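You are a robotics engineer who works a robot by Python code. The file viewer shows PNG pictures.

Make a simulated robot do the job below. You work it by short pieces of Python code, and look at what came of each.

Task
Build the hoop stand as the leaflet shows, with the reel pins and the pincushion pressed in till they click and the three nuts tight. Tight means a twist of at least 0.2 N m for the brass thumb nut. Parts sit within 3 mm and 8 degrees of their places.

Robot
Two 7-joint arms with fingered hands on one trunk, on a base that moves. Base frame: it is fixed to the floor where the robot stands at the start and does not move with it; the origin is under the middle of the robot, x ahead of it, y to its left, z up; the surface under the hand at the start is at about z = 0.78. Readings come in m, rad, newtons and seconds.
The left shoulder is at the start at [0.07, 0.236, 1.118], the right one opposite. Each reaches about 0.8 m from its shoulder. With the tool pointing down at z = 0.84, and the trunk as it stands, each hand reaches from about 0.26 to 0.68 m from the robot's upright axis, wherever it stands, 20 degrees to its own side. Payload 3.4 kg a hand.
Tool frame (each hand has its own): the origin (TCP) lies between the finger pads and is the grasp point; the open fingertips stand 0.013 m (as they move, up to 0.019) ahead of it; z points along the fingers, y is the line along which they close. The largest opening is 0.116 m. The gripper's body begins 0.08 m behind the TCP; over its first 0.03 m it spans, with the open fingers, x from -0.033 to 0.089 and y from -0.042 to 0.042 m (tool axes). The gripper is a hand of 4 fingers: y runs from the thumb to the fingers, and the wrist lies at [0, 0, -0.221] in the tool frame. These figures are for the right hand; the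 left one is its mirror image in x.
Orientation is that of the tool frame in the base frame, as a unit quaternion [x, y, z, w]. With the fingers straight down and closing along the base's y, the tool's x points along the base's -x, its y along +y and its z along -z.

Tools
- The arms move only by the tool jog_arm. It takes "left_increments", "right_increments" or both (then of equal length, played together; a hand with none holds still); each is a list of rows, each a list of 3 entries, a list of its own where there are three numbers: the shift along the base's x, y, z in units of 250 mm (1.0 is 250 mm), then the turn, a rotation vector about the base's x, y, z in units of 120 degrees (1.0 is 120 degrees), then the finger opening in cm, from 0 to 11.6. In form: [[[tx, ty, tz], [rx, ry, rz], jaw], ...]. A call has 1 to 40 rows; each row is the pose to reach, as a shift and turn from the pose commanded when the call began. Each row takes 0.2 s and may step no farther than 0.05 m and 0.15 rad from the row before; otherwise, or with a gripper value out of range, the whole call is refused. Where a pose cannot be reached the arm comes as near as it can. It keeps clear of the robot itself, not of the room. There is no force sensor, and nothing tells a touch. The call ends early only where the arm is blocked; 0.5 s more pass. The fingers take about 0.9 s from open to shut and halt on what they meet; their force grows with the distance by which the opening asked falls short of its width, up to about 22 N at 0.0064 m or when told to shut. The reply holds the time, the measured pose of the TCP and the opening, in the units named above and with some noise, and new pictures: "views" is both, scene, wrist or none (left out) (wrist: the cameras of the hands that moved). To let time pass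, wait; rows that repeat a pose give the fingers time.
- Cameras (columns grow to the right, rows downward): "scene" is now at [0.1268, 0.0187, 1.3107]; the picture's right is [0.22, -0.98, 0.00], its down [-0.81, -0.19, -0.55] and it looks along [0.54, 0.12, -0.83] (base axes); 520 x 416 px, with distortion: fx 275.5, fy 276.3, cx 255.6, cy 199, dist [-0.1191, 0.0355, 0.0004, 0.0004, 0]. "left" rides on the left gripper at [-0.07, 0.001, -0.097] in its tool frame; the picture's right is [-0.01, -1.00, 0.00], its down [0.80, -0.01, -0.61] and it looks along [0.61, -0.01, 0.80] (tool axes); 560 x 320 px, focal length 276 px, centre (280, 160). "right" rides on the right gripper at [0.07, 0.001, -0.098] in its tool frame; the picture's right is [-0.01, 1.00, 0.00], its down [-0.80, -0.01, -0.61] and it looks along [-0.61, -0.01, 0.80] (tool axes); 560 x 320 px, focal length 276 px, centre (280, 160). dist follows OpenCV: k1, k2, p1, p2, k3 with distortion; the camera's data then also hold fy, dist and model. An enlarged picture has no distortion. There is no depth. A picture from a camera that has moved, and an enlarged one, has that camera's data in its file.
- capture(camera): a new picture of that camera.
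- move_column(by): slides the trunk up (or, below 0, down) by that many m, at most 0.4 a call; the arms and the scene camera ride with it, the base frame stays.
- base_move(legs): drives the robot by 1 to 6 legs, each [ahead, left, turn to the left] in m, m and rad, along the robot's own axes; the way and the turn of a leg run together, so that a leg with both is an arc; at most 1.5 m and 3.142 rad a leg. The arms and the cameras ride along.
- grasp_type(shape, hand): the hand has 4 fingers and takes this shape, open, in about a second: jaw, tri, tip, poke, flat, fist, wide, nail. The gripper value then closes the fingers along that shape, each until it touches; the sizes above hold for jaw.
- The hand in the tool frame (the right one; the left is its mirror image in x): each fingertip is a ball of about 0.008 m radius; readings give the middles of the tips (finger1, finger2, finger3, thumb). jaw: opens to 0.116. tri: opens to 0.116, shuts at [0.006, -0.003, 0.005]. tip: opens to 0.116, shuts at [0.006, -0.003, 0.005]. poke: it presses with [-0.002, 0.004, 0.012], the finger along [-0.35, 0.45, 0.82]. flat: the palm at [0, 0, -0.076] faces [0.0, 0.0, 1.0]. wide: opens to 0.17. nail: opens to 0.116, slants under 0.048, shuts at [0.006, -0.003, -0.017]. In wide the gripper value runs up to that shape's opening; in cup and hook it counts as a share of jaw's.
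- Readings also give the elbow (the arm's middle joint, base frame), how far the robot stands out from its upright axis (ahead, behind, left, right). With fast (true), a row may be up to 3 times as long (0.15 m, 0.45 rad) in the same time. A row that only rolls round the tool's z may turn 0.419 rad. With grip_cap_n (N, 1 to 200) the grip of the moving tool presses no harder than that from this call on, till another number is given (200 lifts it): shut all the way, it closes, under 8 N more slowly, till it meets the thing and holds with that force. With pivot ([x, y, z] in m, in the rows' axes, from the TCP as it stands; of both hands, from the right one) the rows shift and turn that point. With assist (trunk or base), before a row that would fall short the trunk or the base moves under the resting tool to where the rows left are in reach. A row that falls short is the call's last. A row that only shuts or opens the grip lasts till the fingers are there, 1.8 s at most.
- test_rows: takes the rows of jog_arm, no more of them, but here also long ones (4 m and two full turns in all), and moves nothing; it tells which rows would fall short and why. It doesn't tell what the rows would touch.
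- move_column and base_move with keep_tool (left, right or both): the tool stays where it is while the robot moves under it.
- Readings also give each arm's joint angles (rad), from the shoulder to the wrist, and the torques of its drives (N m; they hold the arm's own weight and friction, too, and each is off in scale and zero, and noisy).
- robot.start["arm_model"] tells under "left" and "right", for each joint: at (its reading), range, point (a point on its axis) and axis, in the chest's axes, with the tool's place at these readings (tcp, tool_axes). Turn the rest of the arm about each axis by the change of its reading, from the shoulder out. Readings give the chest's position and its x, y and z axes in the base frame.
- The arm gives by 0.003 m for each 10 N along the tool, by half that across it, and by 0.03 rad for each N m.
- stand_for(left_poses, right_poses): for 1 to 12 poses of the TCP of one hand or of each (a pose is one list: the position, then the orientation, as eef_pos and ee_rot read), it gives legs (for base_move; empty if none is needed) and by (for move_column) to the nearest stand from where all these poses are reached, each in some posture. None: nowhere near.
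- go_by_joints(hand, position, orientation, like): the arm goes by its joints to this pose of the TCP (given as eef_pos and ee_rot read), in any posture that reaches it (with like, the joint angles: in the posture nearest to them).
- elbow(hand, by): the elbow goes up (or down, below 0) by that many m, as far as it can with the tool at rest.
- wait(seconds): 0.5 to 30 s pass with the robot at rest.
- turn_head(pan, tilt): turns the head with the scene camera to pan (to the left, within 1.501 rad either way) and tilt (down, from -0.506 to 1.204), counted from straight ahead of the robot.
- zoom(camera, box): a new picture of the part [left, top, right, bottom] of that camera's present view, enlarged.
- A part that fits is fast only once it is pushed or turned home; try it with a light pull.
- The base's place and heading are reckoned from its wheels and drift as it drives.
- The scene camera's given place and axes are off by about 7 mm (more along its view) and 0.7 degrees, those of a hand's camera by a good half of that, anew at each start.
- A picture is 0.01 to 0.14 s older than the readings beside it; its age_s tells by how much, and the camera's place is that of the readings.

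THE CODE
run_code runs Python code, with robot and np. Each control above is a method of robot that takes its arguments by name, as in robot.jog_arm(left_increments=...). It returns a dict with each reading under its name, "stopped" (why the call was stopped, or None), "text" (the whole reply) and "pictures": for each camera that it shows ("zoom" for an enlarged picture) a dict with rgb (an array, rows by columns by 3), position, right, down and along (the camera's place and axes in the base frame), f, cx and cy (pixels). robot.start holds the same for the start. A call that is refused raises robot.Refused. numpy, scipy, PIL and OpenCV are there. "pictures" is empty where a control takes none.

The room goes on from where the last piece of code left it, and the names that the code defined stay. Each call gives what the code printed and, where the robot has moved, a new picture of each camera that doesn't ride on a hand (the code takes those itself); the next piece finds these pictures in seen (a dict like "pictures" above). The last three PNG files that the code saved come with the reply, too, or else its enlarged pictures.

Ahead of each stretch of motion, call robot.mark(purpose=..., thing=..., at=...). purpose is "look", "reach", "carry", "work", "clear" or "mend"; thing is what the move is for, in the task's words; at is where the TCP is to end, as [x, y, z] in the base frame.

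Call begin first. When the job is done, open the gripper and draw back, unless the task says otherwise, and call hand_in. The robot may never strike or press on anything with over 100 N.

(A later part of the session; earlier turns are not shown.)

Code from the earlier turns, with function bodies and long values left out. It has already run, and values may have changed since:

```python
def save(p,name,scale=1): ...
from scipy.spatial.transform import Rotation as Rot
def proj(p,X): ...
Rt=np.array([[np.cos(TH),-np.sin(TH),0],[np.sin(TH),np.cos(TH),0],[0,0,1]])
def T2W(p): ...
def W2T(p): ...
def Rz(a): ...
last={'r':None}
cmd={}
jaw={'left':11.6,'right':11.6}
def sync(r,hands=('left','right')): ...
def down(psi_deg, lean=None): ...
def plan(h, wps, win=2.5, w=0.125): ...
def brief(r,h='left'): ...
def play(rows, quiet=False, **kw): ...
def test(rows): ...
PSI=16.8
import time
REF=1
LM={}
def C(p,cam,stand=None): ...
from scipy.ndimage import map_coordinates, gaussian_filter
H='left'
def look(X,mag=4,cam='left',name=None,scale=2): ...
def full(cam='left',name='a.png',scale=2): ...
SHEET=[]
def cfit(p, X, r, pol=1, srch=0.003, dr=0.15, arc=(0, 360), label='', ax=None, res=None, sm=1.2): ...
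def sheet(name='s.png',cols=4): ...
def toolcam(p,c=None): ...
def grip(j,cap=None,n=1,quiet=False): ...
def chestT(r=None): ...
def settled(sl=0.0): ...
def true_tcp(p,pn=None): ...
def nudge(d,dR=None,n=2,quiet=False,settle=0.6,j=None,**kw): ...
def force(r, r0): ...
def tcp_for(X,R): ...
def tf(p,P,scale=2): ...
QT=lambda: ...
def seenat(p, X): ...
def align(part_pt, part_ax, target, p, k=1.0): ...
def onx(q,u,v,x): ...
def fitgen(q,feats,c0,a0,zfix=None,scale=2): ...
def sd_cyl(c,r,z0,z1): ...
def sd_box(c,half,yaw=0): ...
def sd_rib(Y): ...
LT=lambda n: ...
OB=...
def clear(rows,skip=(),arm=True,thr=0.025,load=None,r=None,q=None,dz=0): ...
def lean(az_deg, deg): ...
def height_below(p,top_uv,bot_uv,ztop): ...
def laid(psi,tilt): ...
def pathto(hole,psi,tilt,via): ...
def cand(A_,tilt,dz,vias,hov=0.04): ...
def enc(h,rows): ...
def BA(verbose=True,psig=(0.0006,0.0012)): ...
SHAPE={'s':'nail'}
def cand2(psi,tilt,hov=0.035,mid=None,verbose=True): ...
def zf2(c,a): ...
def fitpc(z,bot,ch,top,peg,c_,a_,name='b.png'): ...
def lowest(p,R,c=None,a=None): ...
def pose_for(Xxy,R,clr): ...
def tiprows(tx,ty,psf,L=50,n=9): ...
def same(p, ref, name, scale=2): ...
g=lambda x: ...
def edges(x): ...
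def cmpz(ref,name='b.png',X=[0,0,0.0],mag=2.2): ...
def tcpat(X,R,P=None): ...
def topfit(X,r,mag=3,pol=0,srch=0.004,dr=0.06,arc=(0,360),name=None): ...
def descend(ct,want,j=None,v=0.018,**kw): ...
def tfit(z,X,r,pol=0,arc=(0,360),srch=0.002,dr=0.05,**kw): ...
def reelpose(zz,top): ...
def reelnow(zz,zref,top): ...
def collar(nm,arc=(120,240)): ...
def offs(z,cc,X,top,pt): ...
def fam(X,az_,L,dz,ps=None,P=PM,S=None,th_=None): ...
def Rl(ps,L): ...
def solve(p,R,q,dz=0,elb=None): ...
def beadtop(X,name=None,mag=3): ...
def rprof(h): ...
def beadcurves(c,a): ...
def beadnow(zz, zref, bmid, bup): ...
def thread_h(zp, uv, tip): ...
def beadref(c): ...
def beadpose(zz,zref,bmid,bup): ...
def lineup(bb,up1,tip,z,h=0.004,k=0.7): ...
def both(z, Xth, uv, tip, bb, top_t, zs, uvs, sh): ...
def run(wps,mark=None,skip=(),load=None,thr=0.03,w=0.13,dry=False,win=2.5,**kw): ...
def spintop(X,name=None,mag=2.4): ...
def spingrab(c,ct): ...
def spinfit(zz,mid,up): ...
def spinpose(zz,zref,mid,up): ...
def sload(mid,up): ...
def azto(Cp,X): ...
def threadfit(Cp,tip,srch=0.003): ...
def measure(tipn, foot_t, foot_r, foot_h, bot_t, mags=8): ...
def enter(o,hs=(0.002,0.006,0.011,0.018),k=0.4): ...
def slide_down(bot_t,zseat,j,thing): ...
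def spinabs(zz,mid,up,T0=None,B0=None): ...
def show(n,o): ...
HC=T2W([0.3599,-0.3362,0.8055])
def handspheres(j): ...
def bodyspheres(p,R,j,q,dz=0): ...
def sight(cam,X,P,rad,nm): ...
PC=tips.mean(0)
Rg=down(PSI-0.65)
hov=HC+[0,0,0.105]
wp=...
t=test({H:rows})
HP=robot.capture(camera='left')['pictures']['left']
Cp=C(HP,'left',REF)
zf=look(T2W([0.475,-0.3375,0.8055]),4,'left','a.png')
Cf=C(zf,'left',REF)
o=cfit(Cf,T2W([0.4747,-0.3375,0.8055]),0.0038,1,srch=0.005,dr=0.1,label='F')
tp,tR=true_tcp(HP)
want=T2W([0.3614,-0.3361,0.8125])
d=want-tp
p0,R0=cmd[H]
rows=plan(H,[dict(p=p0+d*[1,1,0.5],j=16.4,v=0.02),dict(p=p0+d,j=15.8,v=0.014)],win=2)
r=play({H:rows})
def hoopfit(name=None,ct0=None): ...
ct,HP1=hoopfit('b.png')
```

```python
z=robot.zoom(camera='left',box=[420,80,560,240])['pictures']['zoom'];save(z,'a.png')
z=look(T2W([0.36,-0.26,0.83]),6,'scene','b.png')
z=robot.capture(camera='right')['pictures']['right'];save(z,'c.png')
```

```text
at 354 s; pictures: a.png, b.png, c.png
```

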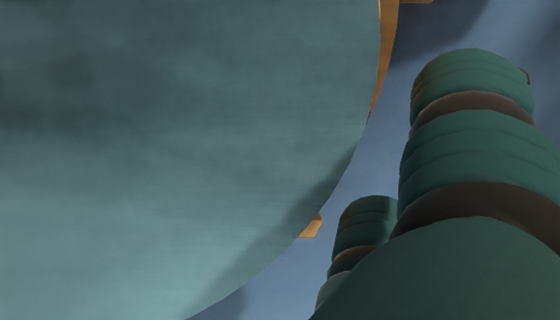

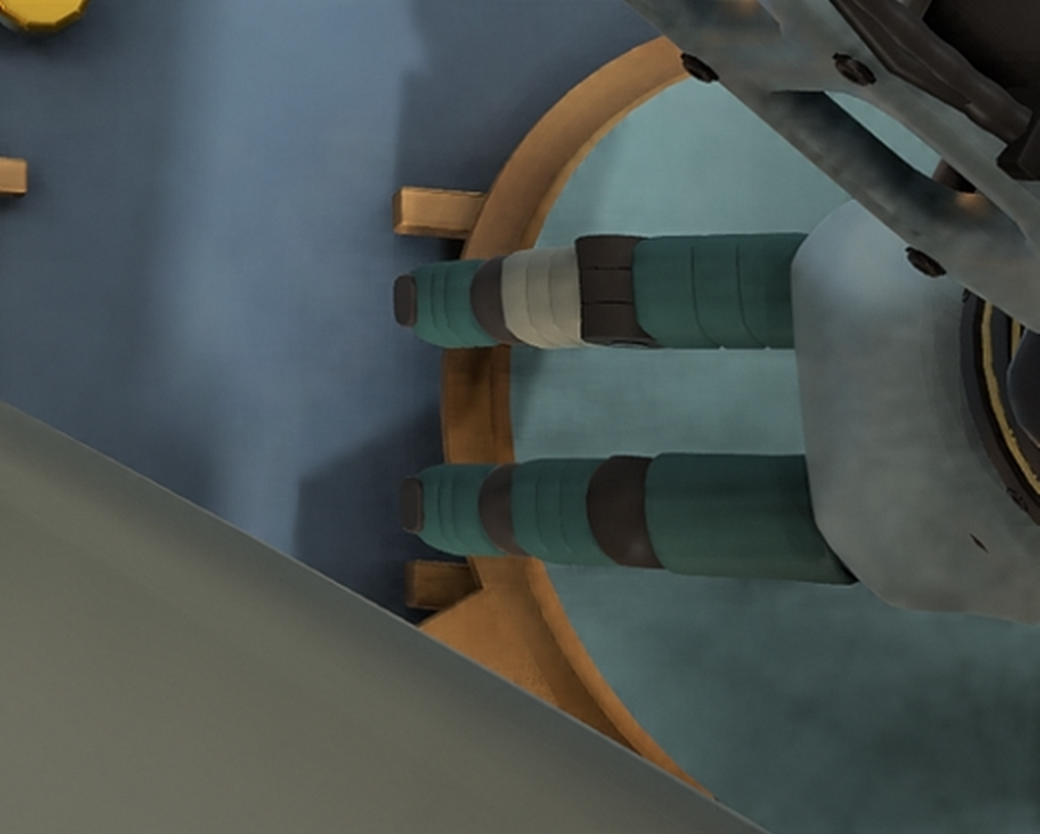

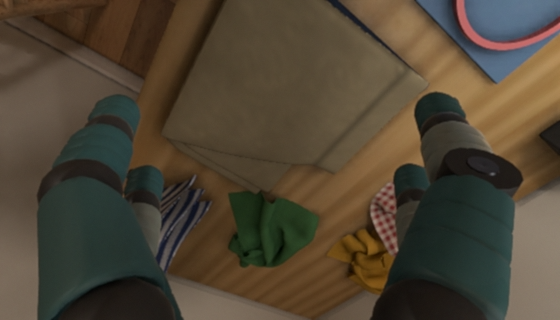

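```python
R=cmd[H][1]
r=nudge(R.apply([0.0018,0.0002,0.0038]),n=1)
SHEET.clear();ct,HP1=hoopfit(None,[0,0,-0.0087])
if abs(ct[0])<0.002 and abs(ct[1])<0.002 and -0.0098<ct[2]<-0.0075:
    r=grip(0,cap=7,n=2);time.sleep(0.3);ct,HP2=hoopfit(None,ct);save(HP2,'b.png',2)
    z=look(T2W([0.36,-0.26,0.83]),6,'scene','a.png')
```

```text
t=354.6 stop=None left p=[ 0.4436 -0.2204  0.8077] err_mm=[-1.2245 -0.2843 -0.5294] rot_err_deg=[-0.13  0.1  -0.  ] w=0.1588
   q=[0.944, -0.215, -1.899, 1.311, 1.0, -1.279, 0.567] tq=[7.49, -4.31, 4.44, 2.17, -0.02, 0.06, -0.05] elbowT=[ 0.494  -0.0815  1.1297] chest=[0.2052, -0.0497, 1.2927]
   settled [ 0.4423 -0.2172  0.8085] err_mm [-2.5   2.95  0.24] [-0.12  0.06  0.15]
cloth centre in tool [-0.08 -0.2  -9.03]
t=356.0 stop=None left p=[ 0.4433 -0.2191  0.8105] err_mm=[-1.5245  1.0157  2.2706] rot_err_deg=[-0.21 -0.15 -0.  ] w=0.1468
   q=[0.948, -0.209, -1.899, 1.321, 0.995, -1.278, 0.572] tq=[7.28, -2.82, 3.42, 1.99, 0.25, -0.36, 0.03] elbowT=[ 0.4976 -0.0811  1.1324] chest=[0.2049, -0.0495, 1.2927]
   tips [[-0.0183, 0.0779, -0.0031], [0.0184, 0.0767, -0.0027], [0.0193, -0.0819, -0.0054], [-0.0182, -0.0826, -0.0046]]
cloth centre in tool [-0.65 -1.76 -8.05]
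at 356 s; pictures: scene, b.png, a.png
```

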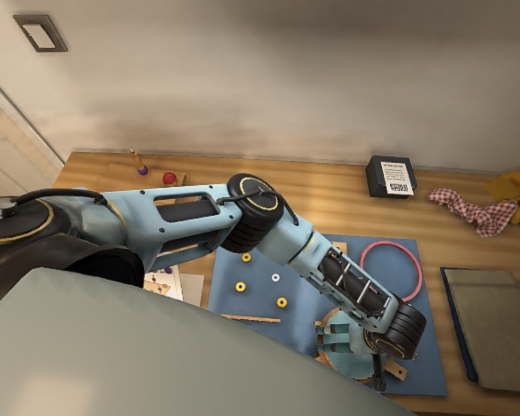

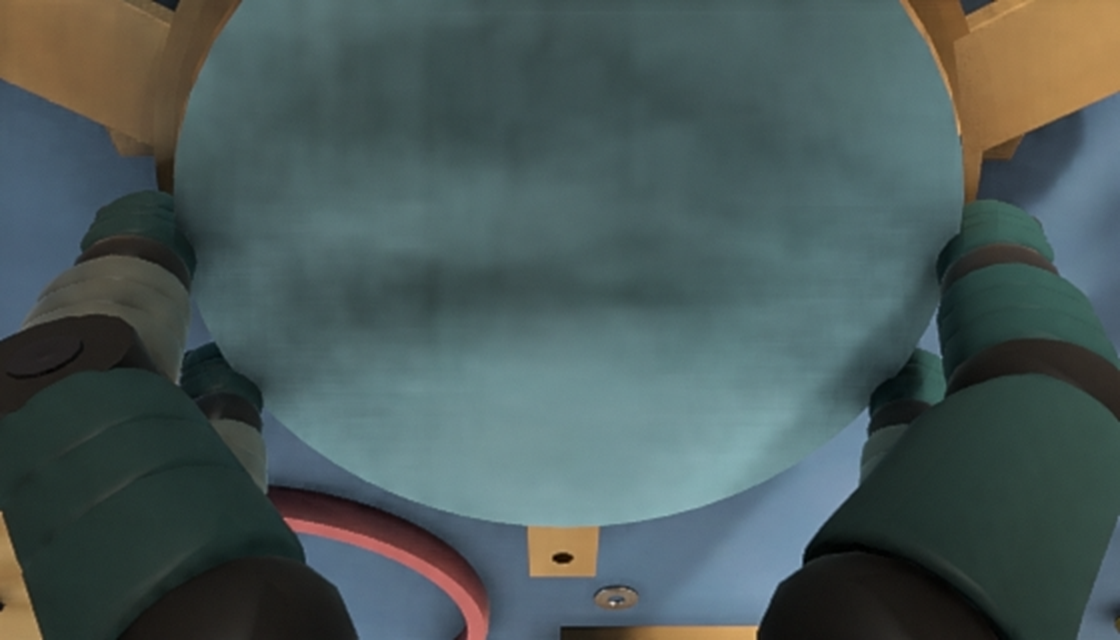

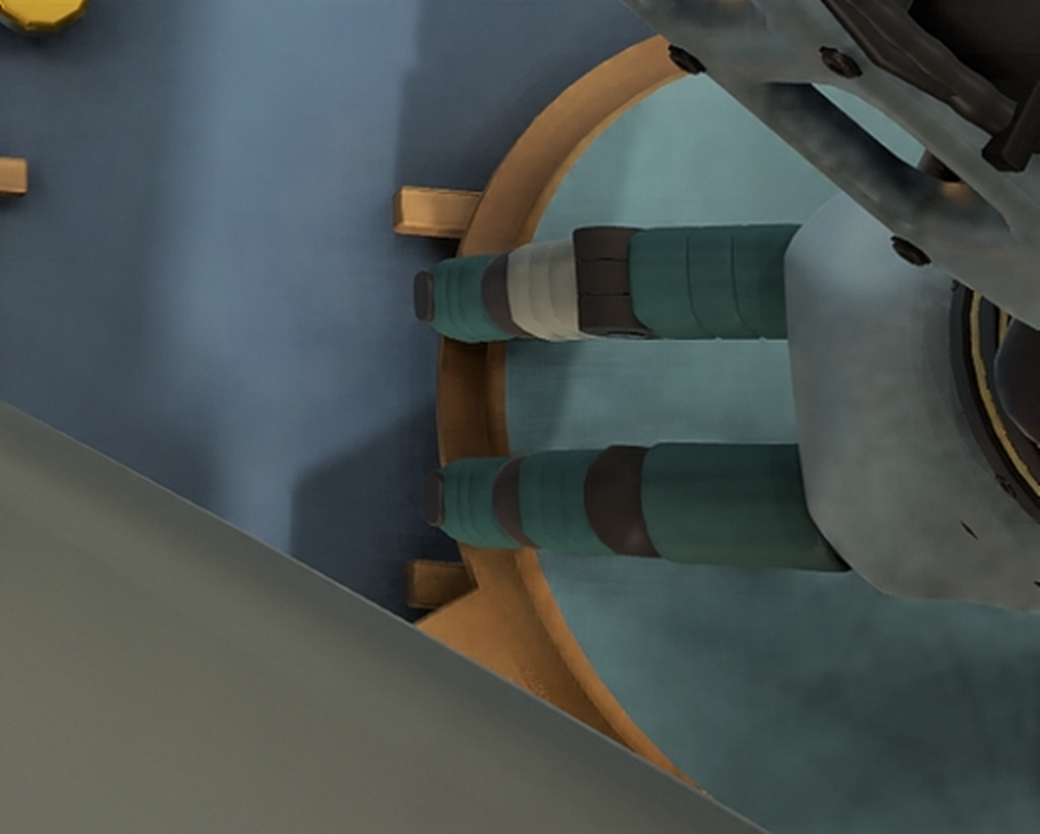

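```python
robot.mark(purpose='carry',thing='hoop frame',at=[float(x) for x in PC+[0,0,0.02]])
p0,R0=cmd[H]
r=play({H:[(p0+[0,0,h],R0,0) for h in (0.003,0.008,0.014)]});print(r['left_fingertips'])
for i in range(3):
    SHEET.clear();ct,HP3=hoopfit(None,ct);time.sleep(0.3)
save(HP3,'b.png',2)
```

```text
t=357.2 stop=None left p=[ 0.4438 -0.219   0.8246] err_mm=[-1.0245  1.1157  2.3706] rot_err_deg=[0.11 0.02 0.11] w=0.1381
   q=[0.969, -0.204, -1.876, 1.356, 1.011, -1.314, 0.581] tq=[7.66, -4.05, 3.94, 1.89, 0.14, -0.12, -0.04] elbowT=[ 0.5017 -0.0807  1.1357] chest=[0.2051, -0.0497, 1.2927]
[[-0.019, 0.0709, 0.0007], [0.0191, 0.0708, 0.0005], [0.0188, -0.0771, -0.0022], [-0.0178, -0.0771, -0.0019]]
cloth centre in tool [ 0.87 -0.76 -7.88]
cloth centre in tool [ 3.5  -1.4  -8.96]
cloth centre in tool [ 6.24 -0.52 -8.97]
at 357 s; pictures: scene, b.png
```

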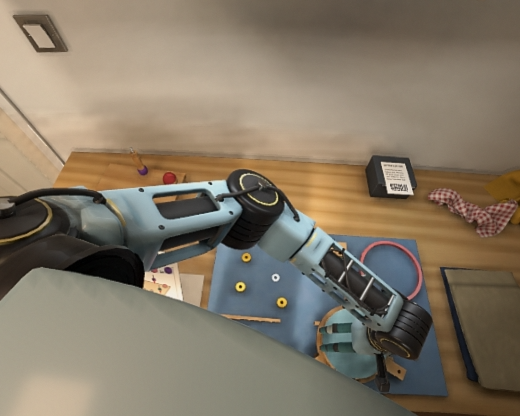

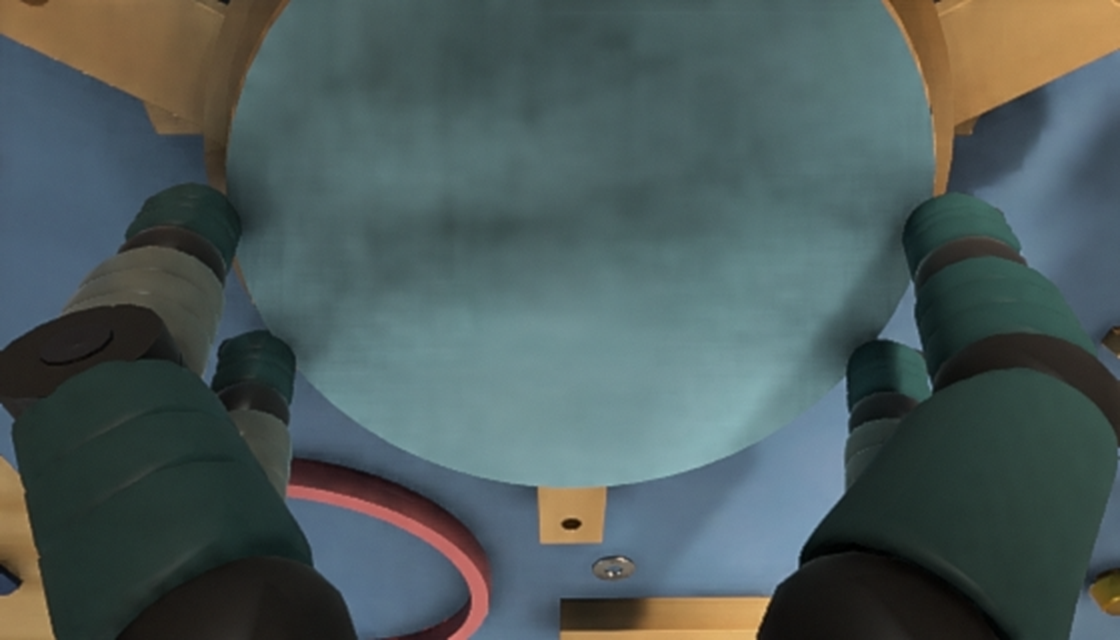

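```python
SHAPE['s']='jaw'
PF=np.array([0.0193,0.0003,0.0045])
q=np.array(last['r']['left_joint angles']);camS=C(robot.capture(camera='scene')['pictures']['scene'],'scene',REF)['position']
def earpose(c,az,zbot,th=19,rp=0.0925):
    R=Rl(az+180,-th);u=T2W([np.cos(np.radians(az)),np.sin(np.radians(az)),0])*[1,1,0]
    X=np.r_[c[:2],zbot]+u*rp;return X-R.apply(PF),R
pg,Rgr=earpose(HC,-0.65,0.800);print(W2T(pg))
q0=q.copy();q0[6]=-2.6
P,rad,nm,qq,e=bodyspheres(pg,Rgr,3.4,q0);print('pick',qq.round(2),e)
for k in 'LRF':
    d=W2T(LM['tip'+k]-PC+[0,0,0]);az=np.degrees(np.arctan2(*( (LM['tip'+k]-PC)@Rt)[[1,0]]))
    pp_,Rp=earpose(PC,az,0.9187+0.004)
    for q7 in ([-2.5] if k=='L' else [0] if k=='R' else [1.7]):
        P,rad,nm,qq,e=bodyspheres(pp_,Rp,1.0,np.r_[1.02,1.78,-1.57,1.65,1.65,-1.03,q7])
        print(k,round(az,1),qq.round(2),round(e,4),{kk:sight(camS,LM['tip'+kk]+[0,0,0.008],P,rad,nm) for kk in 'FLR'})
SHAPE['s']='wide'
```

```text
[ 0.4692 -0.3377  0.8105]
pick [ 1.05 -0.19 -1.98  1.26  0.84 -1.34 -2.54] 4.319407441412655e-16
L 113.8 [ 0.94  1.81 -1.59  1.58  1.43 -1.15 -2.42] 0.0 {'F': (83, 'upper'), 'L': (0, 'f11'), 'R': (58, 'upper')}
R -126.0 [ 1.03  1.8  -1.62  1.78  1.94 -1.09 -0.41] 0.0 {'F': (14, 'body'), 'L': (24, 'upper'), 'R': (4, 'f-1-1')}
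F -6.2 [ 1.06  1.64 -1.58  1.46  1.62 -0.73  1.73] 0.0 {'F': (-12, 'f1-1'), 'L': (24, 'upper'), 'R': (58, 'upper')}
at 357 s; pictures: none, as the robot has not moved
```

```python
robot.mark(purpose='mend',thing='hoop frame',at=[float(x) for x in pg])
r=grip(15.6,quiet=True);p0,R0=cmd[H]
r=play({H:[(p0+[0,0,0.012],R0,15.6),(p0+[0,0,0.035],R0,15.0)]},quiet=True)
r=robot.grasp_type(shape='jaw',hand='left');SHAPE['s']='jaw';jaw[H]=11.6;last['r']=r
time.sleep(0.2)
HP=robot.capture(camera='left')['pictures']['left'];save(HP,'b.png',2);Cp=C(HP,'left',REF);SHEET.clear()
oc=cfit(Cp,T2W([0.3614,-0.3361,0.8178]),0.0738,0,srch=0.006,dr=0.02,arc=[(-120,-75),(-30,30),(75,120)],label='cloth',res=0.0003);show('cloth',oc)
zf=look(T2W([0.475,-0.3375,0.805]),4,'left');hF=cfit(C(zf,'left',REF),T2W([0.4757,-0.3369,0.805]),0.0038,1,srch=0.008,dr=0.1,label='F');show('hF',hF)
sheet('s.png')
```

```text
cloth [ 0.3607 -0.3299  0.8178] 74.32 0.86
hF [ 0.476  -0.3302  0.805 ] 3.87 0.87
at 360 s; pictures: scene, b.png, s.png
```

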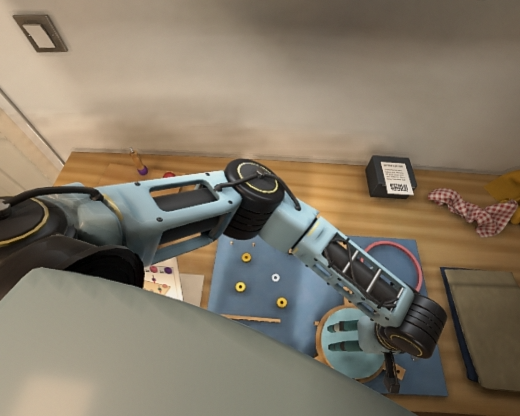

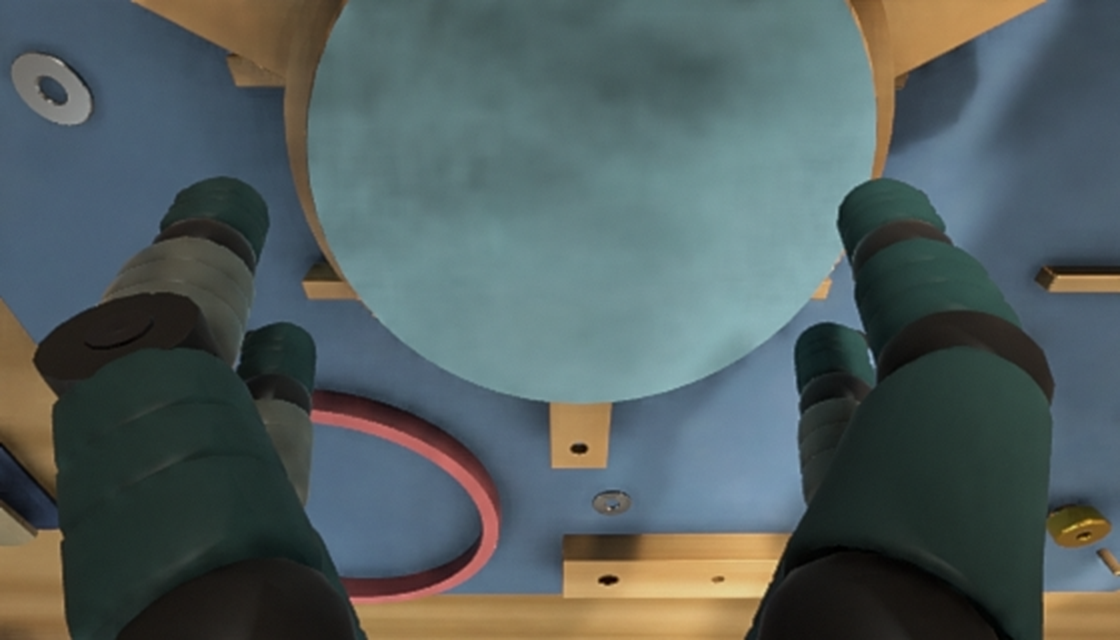

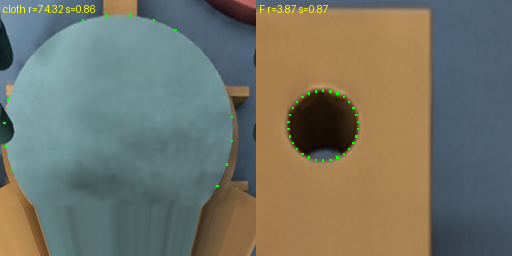

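```python
HC=T2W([0.3607,-0.3299,0.805]);az0=-0.15
OB['hoop']=sd_cyl([0.3607,-0.3299],0.075,0.80,0.818)
pg,Rgr=earpose(HC,az0,0.800);p0,R0=cmd[H];hov=pg+[0,0,0.036]
wp=[dict(p=(p0+hov)/2+[0,0,0.012],R=Rl(-90,-6),j=7.5),dict(p=hov,R=Rgr,j=3.8)]
rows,qe=run(wp,skip=('table','mat'),w=0.142,win=2,mark=('mend','hoop frame',pg))
if qe is not None: full('left','b.png')
```

```text
25 rows; hoop 13mm(f11,21)
   ik err 0.0 joint margin 0.12 end q [ 1.37 -0.27 -2.18  1.42  1.15 -1.21 -2.36] elbow [ 0.528  -0.1128  1.2253]
t=365.9 stop=None left p=[ 0.5446 -0.1795  0.8463] err_mm=[-0.8442  1.041  -0.2383] rot_err_deg=[0.23 0.07 0.06] w=0.039
   q=[1.253, -0.201, -2.068, 1.424, 1.021, -1.325, -2.419] tq=[9.17, -2.67, 4.68, 0.83, -0.15, -0.13, 0.01] elbowT=[ 0.534  -0.0938  1.1993] chest=[0.2054, -0.0493, 1.2926]
at 366 s; pictures: scene, b.png
```

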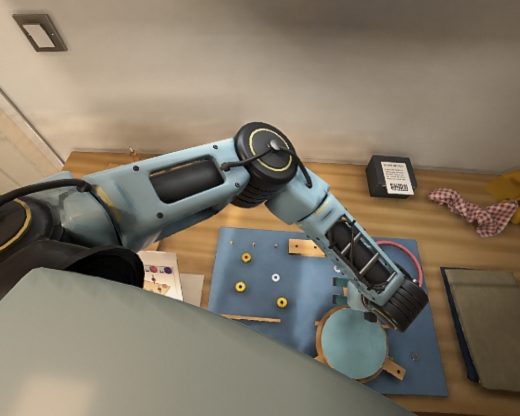

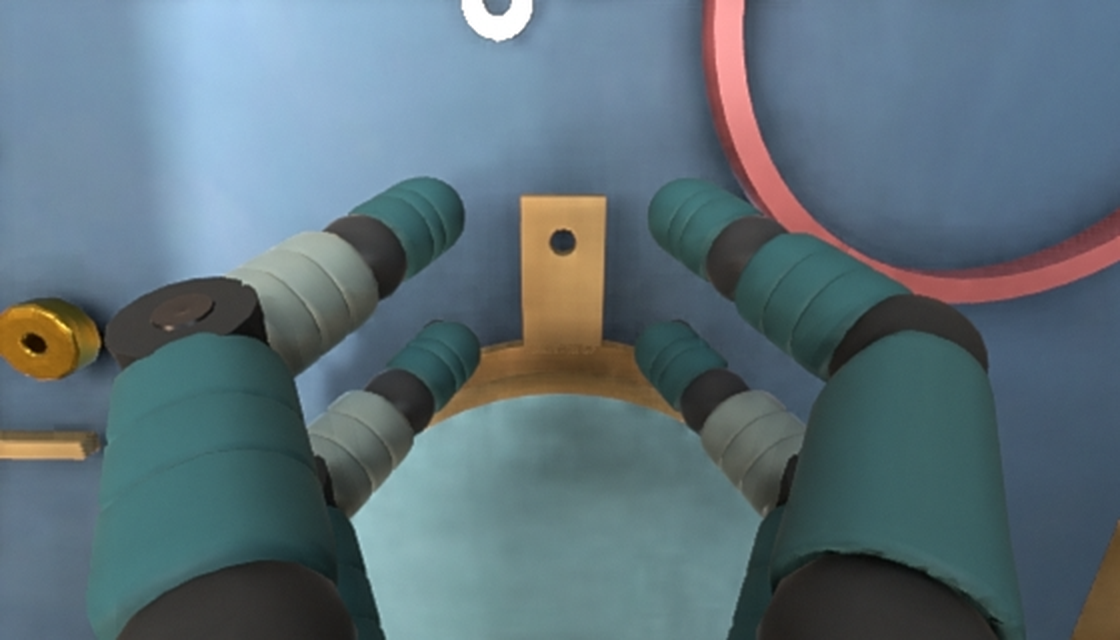

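```python
def edgefit(Cp,X,u,v,s_rng,t0,srch=0.003,n=24):
    # straight edge along u near offset t0 along v; returns offset at s=0 and slope
    s=np.linspace(*s_rng,n);t=np.arange(-srch,srch,0.00005)+t0
    P=X+s[:,None,None]*u+t[None,:,None]*v;uv=proj(Cp,P);f=np.sqrt(Cp['rgb'].astype(float)+4)
    im=np.stack([map_coordinates(f[...,k],[uv[...,1],uv[...,0]],order=3) for k in range(3)],-1)
    g=np.linalg.norm(gaussian_filter(im,(0.7,3,0),order=(0,1,0)),axis=-1);tt=t[g.argmax(1)]
    w=np.ones(n)
    for it in range(5):
        k=np.polyfit(s,tt,1,w=w);e=tt-np.polyval(k,s);w=1/(1+(e/0.00015)**2)
    return k[1],k[0]
def earfit(h0,up,out,name=None,mag=2.6,srch=0.005,sr=(-0.014,0.006)):
    # all in the tool frame: hole centre on the ear's top, its normal and its outward direction
    s=settled();z=look(s[0]+s[1].apply(h0-out*0.006),mag,'left',name);Ct=toolcam(z)
    h,rr,sc=cfit(Ct,h0,0.0038,1,srch=srch,dr=0.05,ax=-up,label='hole');v=np.cross(up,out)
    a,ka=edgefit(Ct,h,out,v,sr,0.012,0.002);b,kb=edgefit(Ct,h,out,v,sr,-0.012,0.002)
    w=a-b;h2=Ct['position']+(h-Ct['position'])*0.024/w
    o2=out+v*(ka+kb)/2;o2/=np.linalg.norm(o2)
    print('hole',(h*1000).round(2),'r',round(rr*1000,2),'width',round(w*1000,2),'mid',round((a+b)*500,2),'yaw',round(np.degrees((ka+kb)/2),2),'hole by width',(h2*1000).round(2));return h,h2,o2,z
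SHEET.clear();tp,tR=true_tcp(robot.capture(camera='left')['pictures']['left'])
eup=tR.inv().apply([0,0,1.]);eout=tR.inv().apply(T2W([1,0,0])*[1,1,0]);hw=T2W([0.476,-0.3302,0.805])
h,h2,eo,z=earfit(tR.inv().apply(hw-tp),eup,eout,'a.png',3.2,sr=(-0.024,0.01))
want=Rgr.inv().apply(HC+T2W([0.1147,-0.0003,0])*[1,1,0]-pg);print('want',want*1000,'hole T',W2T(tp+tR.apply(h)),W2T(tp+tR.apply(h2)));print('move T',tR.apply(h-want)@Rt*1000)
```

```text
hole [ 8.87 -1.14 41.42] r 3.82 width 23.81 mid 0.02 yaw -0.32 hole by width [ 9.5  -1.15 42.51]
want [-3.3187  0.3003  7.0001] hole T [ 0.4754 -0.3317  0.805 ] [ 0.4751 -0.3317  0.8038]
move T [ -0.376   -1.3004 -36.517 ]
at 366 s; pictures: a.png
```

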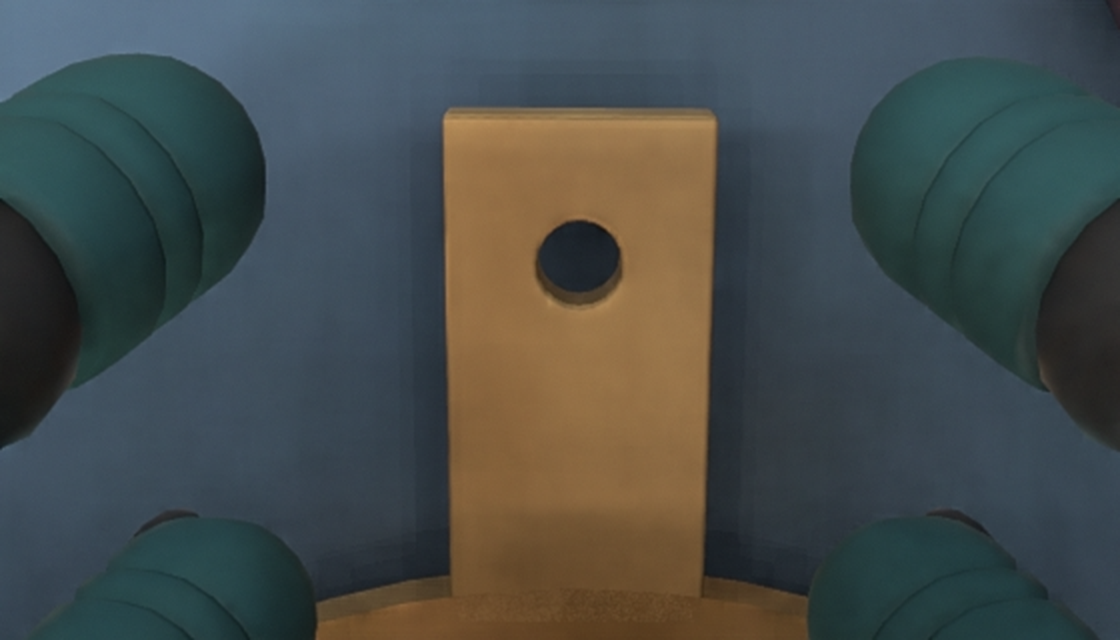

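```python
d=tR.apply(h-want);p0,R0=cmd[H]
rows=plan(H,[dict(p=p0+d*[1,1,0.5],v=0.016,j=3.6),dict(p=p0+d,v=0.013,j=3.4)],win=2)
r=play({H:rows});time.sleep(0.7);print(r['left_fingertips']);SHEET.clear()
h,h2,eo,z=earfit(want,eup,eo,'a.png',2.6,sr=(-0.022,0.008));tp,tR=true_tcp(z)
print('move T',tR.apply(h-want)@Rt*1000,tR.apply(h2-want)@Rt*1000,'tcp',W2T(tp),'hole',W2T(tp+tR.apply(h2)))
z=look(T2W([0.46,-0.33,0.81]),6,'scene','b.png')
```

```text
t=367.3 stop=None left p=[ 0.5447 -0.1795  0.8087] err_mm=[-0.7601  2.3946 -1.3213] rot_err_deg=[ 0.21  0.3  -0.05] w=0.0337
   q=[1.124, -0.213, -2.072, 1.295, 0.929, -1.293, -2.468] tq=[8.91, -3.61, 4.52, 0.97, -0.31, -0.09, -0.05] elbowT=[ 0.5185 -0.0888  1.1665] chest=[0.2055, -0.0473, 1.2921]
[[-0.0194, 0.0251, 0.0043], [0.0186, 0.0241, 0.0039], [0.0194, -0.0253, 0.0043], [-0.0183, -0.0255, 0.0044]]
hole [-2.72 -0.61  6.79] r 3.85 width 23.86 mid -0.01 yaw 0.04 hole by width [-2.32 -0.62  7.39]
move T [-0.642  -0.9124 -0.003 ] [-0.8168 -0.9162 -0.6977] tcp [ 0.4708 -0.3307  0.81  ] hole [ 0.4754 -0.3313  0.8037]
at 367 s; pictures: scene, a.png, b.png
```

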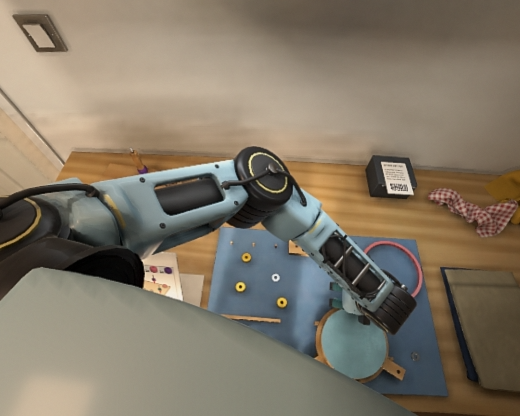

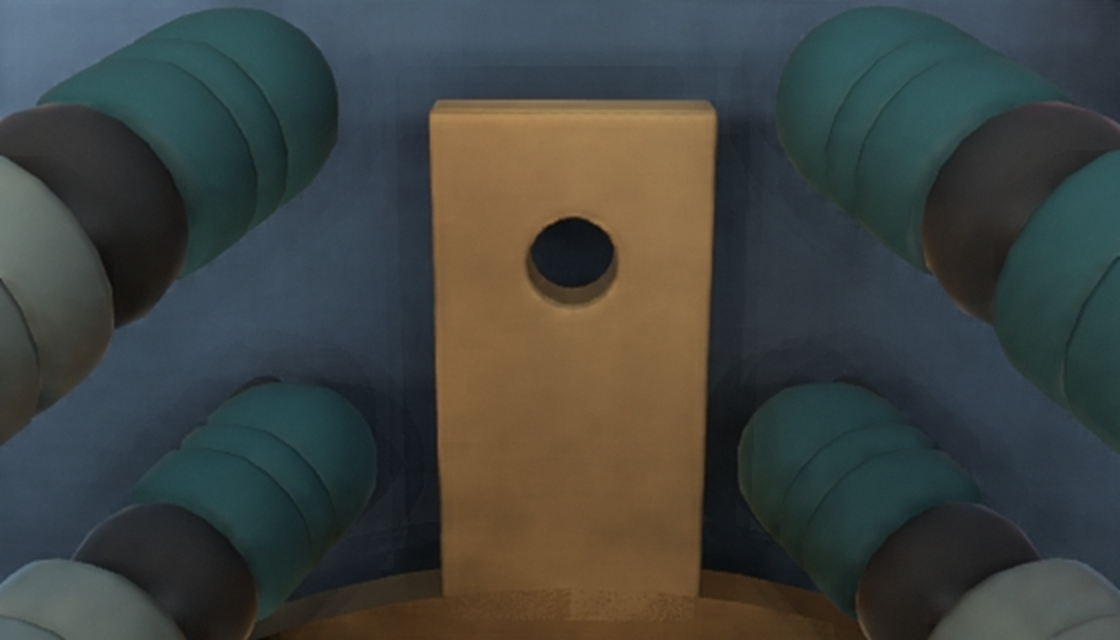

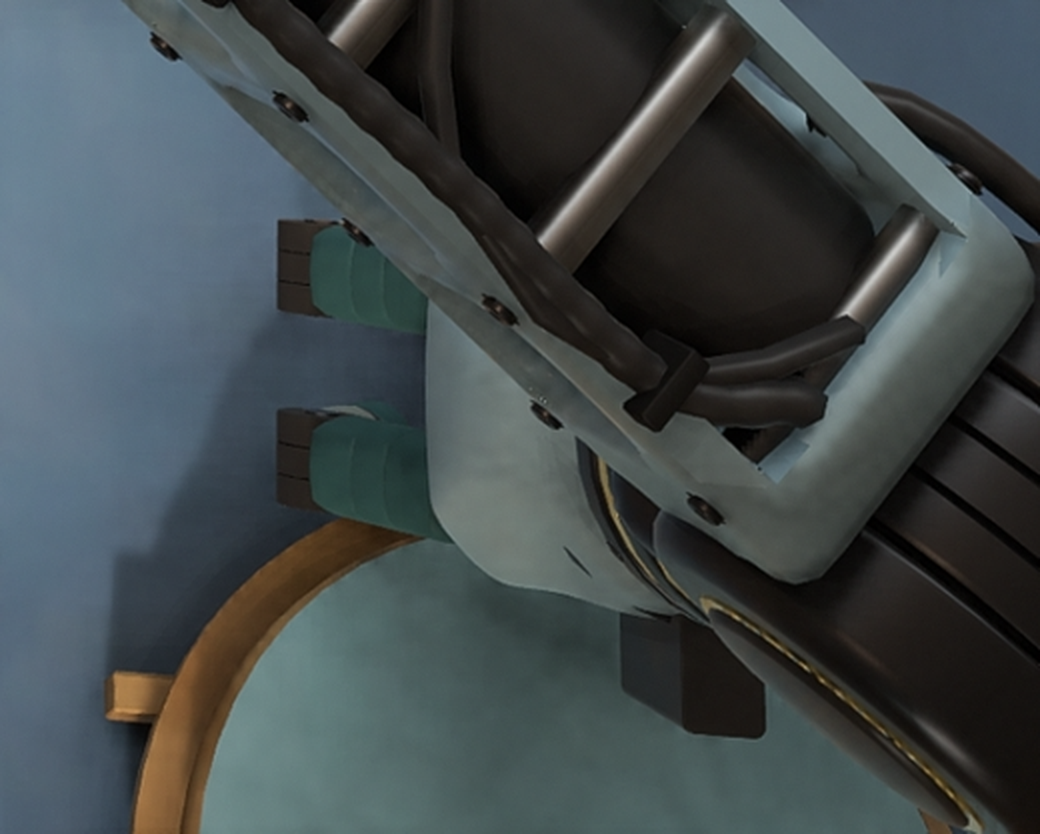

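```python
p0,R0=cmd[H];p1=p0+T2W([-0.0009,-0.0009,0])*[1,1,0]+[0,0,-0.0008]
r=play({H:[(p1,R0,3.4),(p1,R0,0),(p1,R0,0)]},grip_cap_n=7.5);time.sleep(0.4);print(r['left_fingertips']);r_ear=r
SHEET.clear();h,h2,eo,zE0=earfit(h2,eup,eo,'a.png',2.6,sr=(-0.012,-0.002))
```

```text
t=369.3 stop=None left p=[ 0.5431 -0.1812  0.8083] err_mm=[-1.7586  1.8163 -0.9213] rot_err_deg=[ 0.12  0.17 -0.07] w=0.0172
   q=[1.121, -0.22, -2.075, 1.29, 0.925, -1.292, -2.466] tq=[8.89, -2.75, 4.34, 1.12, -0.19, -0.11, 0.0] elbowT=[ 0.5172 -0.0891  1.1665] chest=[0.2055, -0.0474, 1.2921]
[[-0.0193, 0.0113, 0.0034], [0.0189, 0.0186, 0.0038], [0.0191, -0.0178, 0.0042], [-0.0193, -0.011, 0.0033]]
hole [-4.04  1.12  7.99] r 3.99 width 24.0 mid -0.08 yaw 0.2 hole by width [-4.03  1.12  8.  ]
at 369 s; pictures: scene, a.png
```

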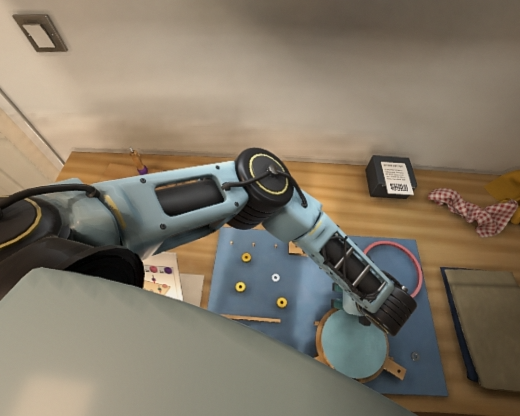

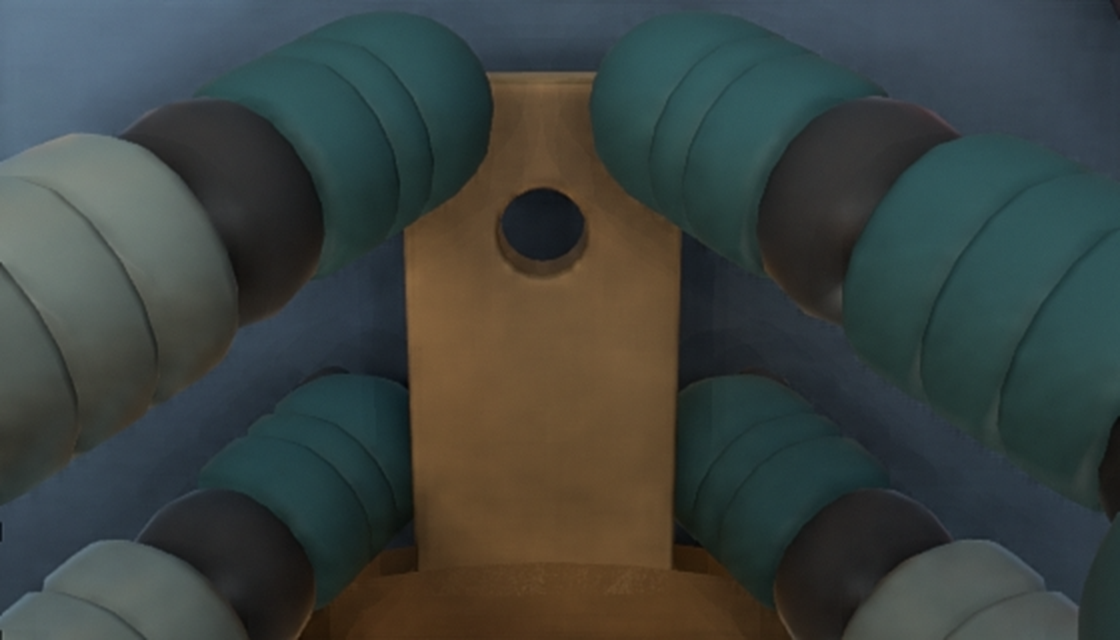

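```python
robot.mark(purpose='carry',thing='hoop frame',at=[float(x) for x in earpose(PC,113.8,0.925)[0]])
p0,R0=cmd[H]
r=play({H:[(p0+[0,0,hh],R0,0) for hh in (0.003,0.009,0.016)]});time.sleep(0.4);print(r['left_fingertips'])
SHEET.clear();h_,h2_,eo_,zE1=earfit(h2,eup,eo,'a.png',2.6,sr=(-0.012,-0.002))
full('left','c.png')
z=look(T2W([0.365,-0.335,0.81]),4,'scene','b.png')
```

```text
t=370.3 stop=None left p=[ 0.5437 -0.1812  0.825 ] err_mm=[-1.1586  1.8163 -0.2213] rot_err_deg=[ 0.    0.15 -0.09] w=0.017
   q=[1.155, -0.201, -2.051, 1.353, 0.939, -1.328, -2.454] tq=[9.8, -2.87, 5.05, 1.01, -0.18, -0.24, -0.05] elbowT=[ 0.5241 -0.0902  1.1752] chest=[0.2056, -0.0474, 1.2921]
[[-0.0193, 0.0113, 0.0034], [0.0189, 0.0186, 0.0038], [0.0191, -0.0178, 0.0042], [-0.0193, -0.011, 0.0033]]
hole [-4.08  1.13  8.02] r 4.02 width 23.51 mid 0.06 yaw 0.77 hole by width [-2.7   1.13 10.22]
at 370 s; pictures: scene, a.png, c.png, b.png
```

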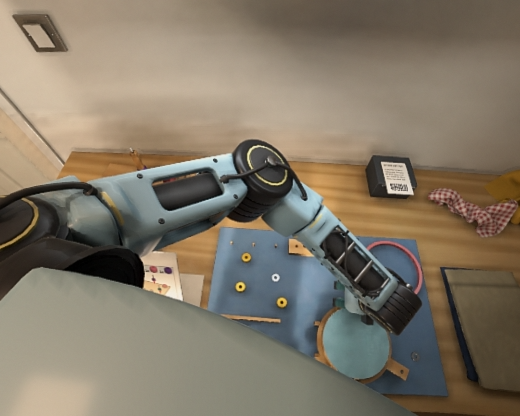

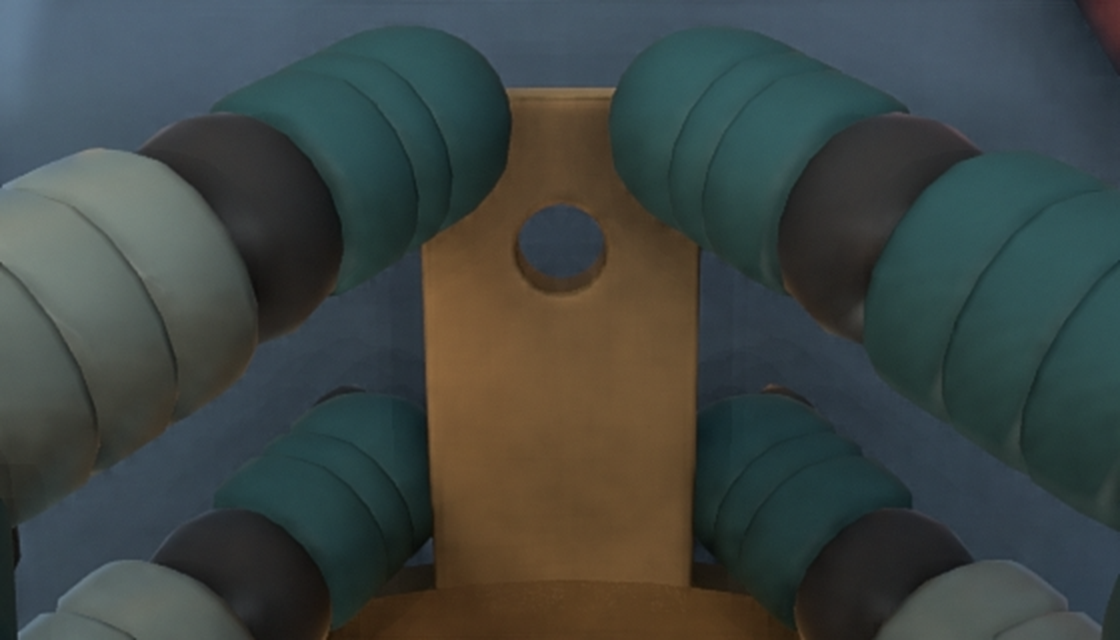

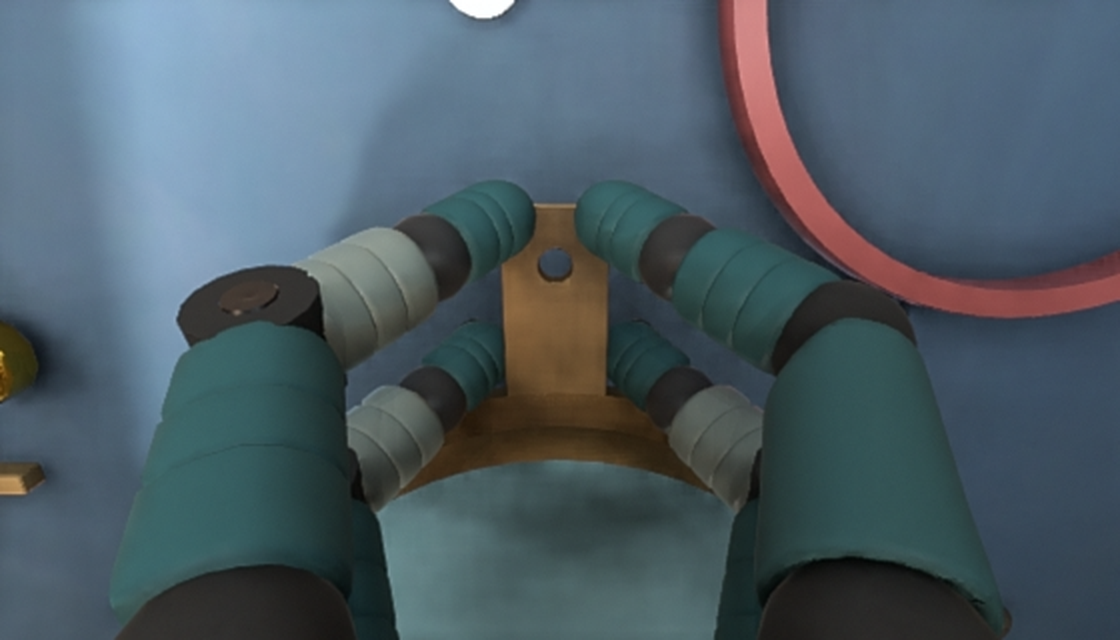

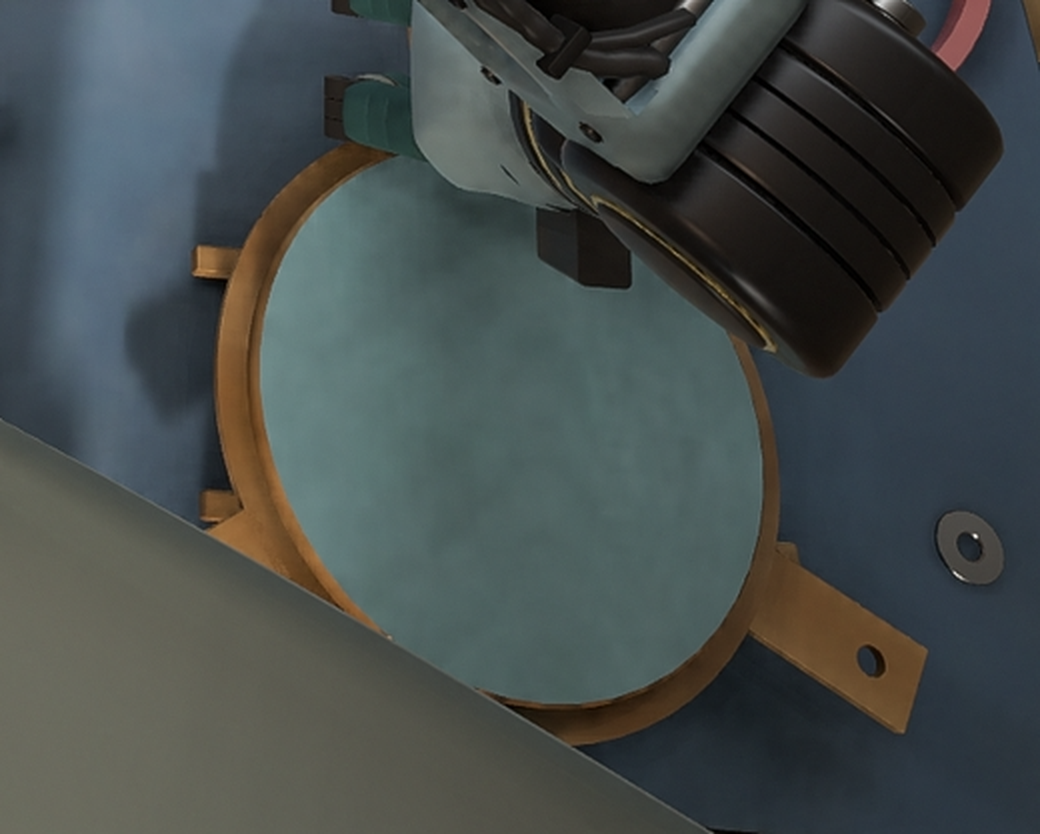

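```python
eh=np.array([-0.00405,0.00112,0.0080]);eout=eo-eup*(eo@eup);eout/=np.linalg.norm(eout);ev=np.cross(eup,eout);ec=eh-eout*0.1147
print(eup,eout)
def hoopload():
    L=[np.r_[ec+0.074*(np.cos(a)*eout+np.sin(a)*ev)+eup*0.004,0.011] for a in np.radians(np.arange(0,360,15))]
    for a in np.radians([0,120,240]):
        u=np.cos(a)*eout+np.sin(a)*ev;w=np.cross(eup,u)
        L+=[np.r_[ec+u*rr+w*s-eup*0.0025,0.004] for rr in (0.09,0.1,0.115,0.124) for s in (-0.009,0,0.009)]
    return np.array(L)
Bt=np.stack([eout,ev,eup],1)
def hooppose(c,az):
    # c: centre of the flange's top face; az: table azimuth of the held ear
    R=Rot.from_matrix(Rz(np.radians(az+PSI))@Bt.T);return np.asarray(c)-R.apply(ec),R
OB.pop('hoop',None)
def W(X,az,**k):
    p,R=hooppose(T2W(X),az);return dict(p=p,R=R,**k)
PCt=W2T(PC);azL=113.8
wp=[W([0.39,-0.325,0.86],3,v=0.025),W([0.52,-0.24,0.92],38),W([0.665,-0.05,0.965],85),W([0.692,0.20,0.972],111),W([PCt[0],PCt[1],0.9187+0.005+0.024],azL,v=0.025)]
rows,qe=run(wp,load=hoopload(),skip=('table','mat'),thr=0.06,dry=True)
print([np.round(np.degrees(np.arccos(x[1].apply(eup)[2])),1) for x in rows])
```

```text
[-0.3243  0.0037 -0.9459] [-0.9459  0.0034  0.3243]
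26 rows; rodF 22mm(load,25), rodR 22mm(load,25), rodL 22mm(load,25), spL 39mm(f1-1,25), spF 42mm(load,25), spR 42mm(load,25), ring 44mm(load,0), shelf 59mm(elbow,12)
   ik err 0.0 joint margin 0.21 end q [ 1.5   1.88 -1.92  1.62  1.3  -1.34 -2.47] elbow [0.4036 0.3477 1.2885]
NOT RUN every row is in reach []
code242:19: RuntimeWarning: invalid value encountered in arccos
  print([np.round(np.degrees(np.arccos(x[1].apply(eup)[2])),1) for x in rows])
[np.float64(0.2), np.float64(0.1), np.float64(0.1), np.float64(0.0), np.float64(0.0), np.float64(0.0), np.float64(0.0), np.float64(0.0), np.float64(0.0), np.float64(0.0), np.float64(0.0), np.float64(0.0), np.float64(0.0), np.float64(0.0), np.float64(0.0), np.float64(0.0), np.float64(0.0), np.float64(0.0), np.float64(0.0), np.float64(0.0), np.float64(0.0), np.float64(0.0), np.float64(0.0), np.float64(0.0), np.float64(0.0), np.float64(nan)]
at 370 s; pictures: scene
```

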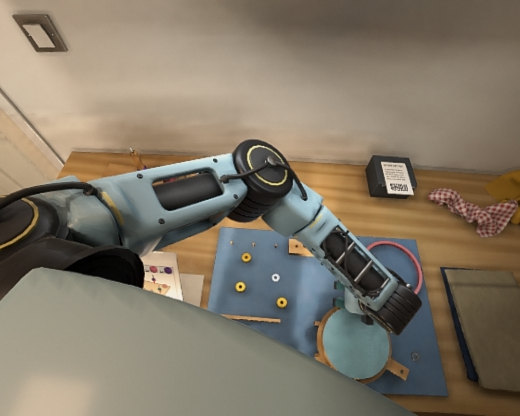

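```python
rows,qe=run(wp,load=hoopload(),skip=('table','mat'),thr=0.04,mark=('carry','hoop frame',wp[-1]['p']))
print(last['r']['left_fingertips'])
SHEET.clear();h_,h2_,eo_,zE2=earfit(eh,eup,eout,'a.png',2.6,sr=(-0.012,-0.002))
zS=look(PC+[0,0,0.015],5,'scene','b.png');full('left','c.png')
```

```text
26 rows; rodF 22mm(load,25), rodR 22mm(load,25), rodL 22mm(load,25), spL 39mm(f1-1,25)
   ik err 0.0 joint margin 0.21 end q [ 1.5   1.88 -1.92  1.62  1.3  -1.34 -2.47] elbow [0.4036 0.3477 1.2885]
t=376.7 stop=None left p=[0.5089 0.5683 0.9546] err_mm=[-0.9482  2.8428  0.6502] rot_err_deg=[ 0.16 -0.07 -0.15] w=0.0152
   q=[1.463, 1.897, -1.883, 1.646, 1.295, -1.351, -2.466] tq=[1.39, 2.0, 5.69, -0.11, -0.25, -0.2, 0.02] elbowT=[0.4017 0.353  1.2899] chest=[0.2055, -0.0449, 1.2896]
[[-0.0193, 0.0113, 0.0034], [0.0189, 0.0186, 0.0038], [0.0187, -0.0179, 0.0046], [-0.0193, -0.011, 0.0033]]
hole [-4.45  0.95  8.14] r 3.96 width 23.46 mid -0.01 yaw 0.48 hole by width [-2.95  0.95 10.53]
at 377 s; pictures: scene, a.png, b.png, c.png
```

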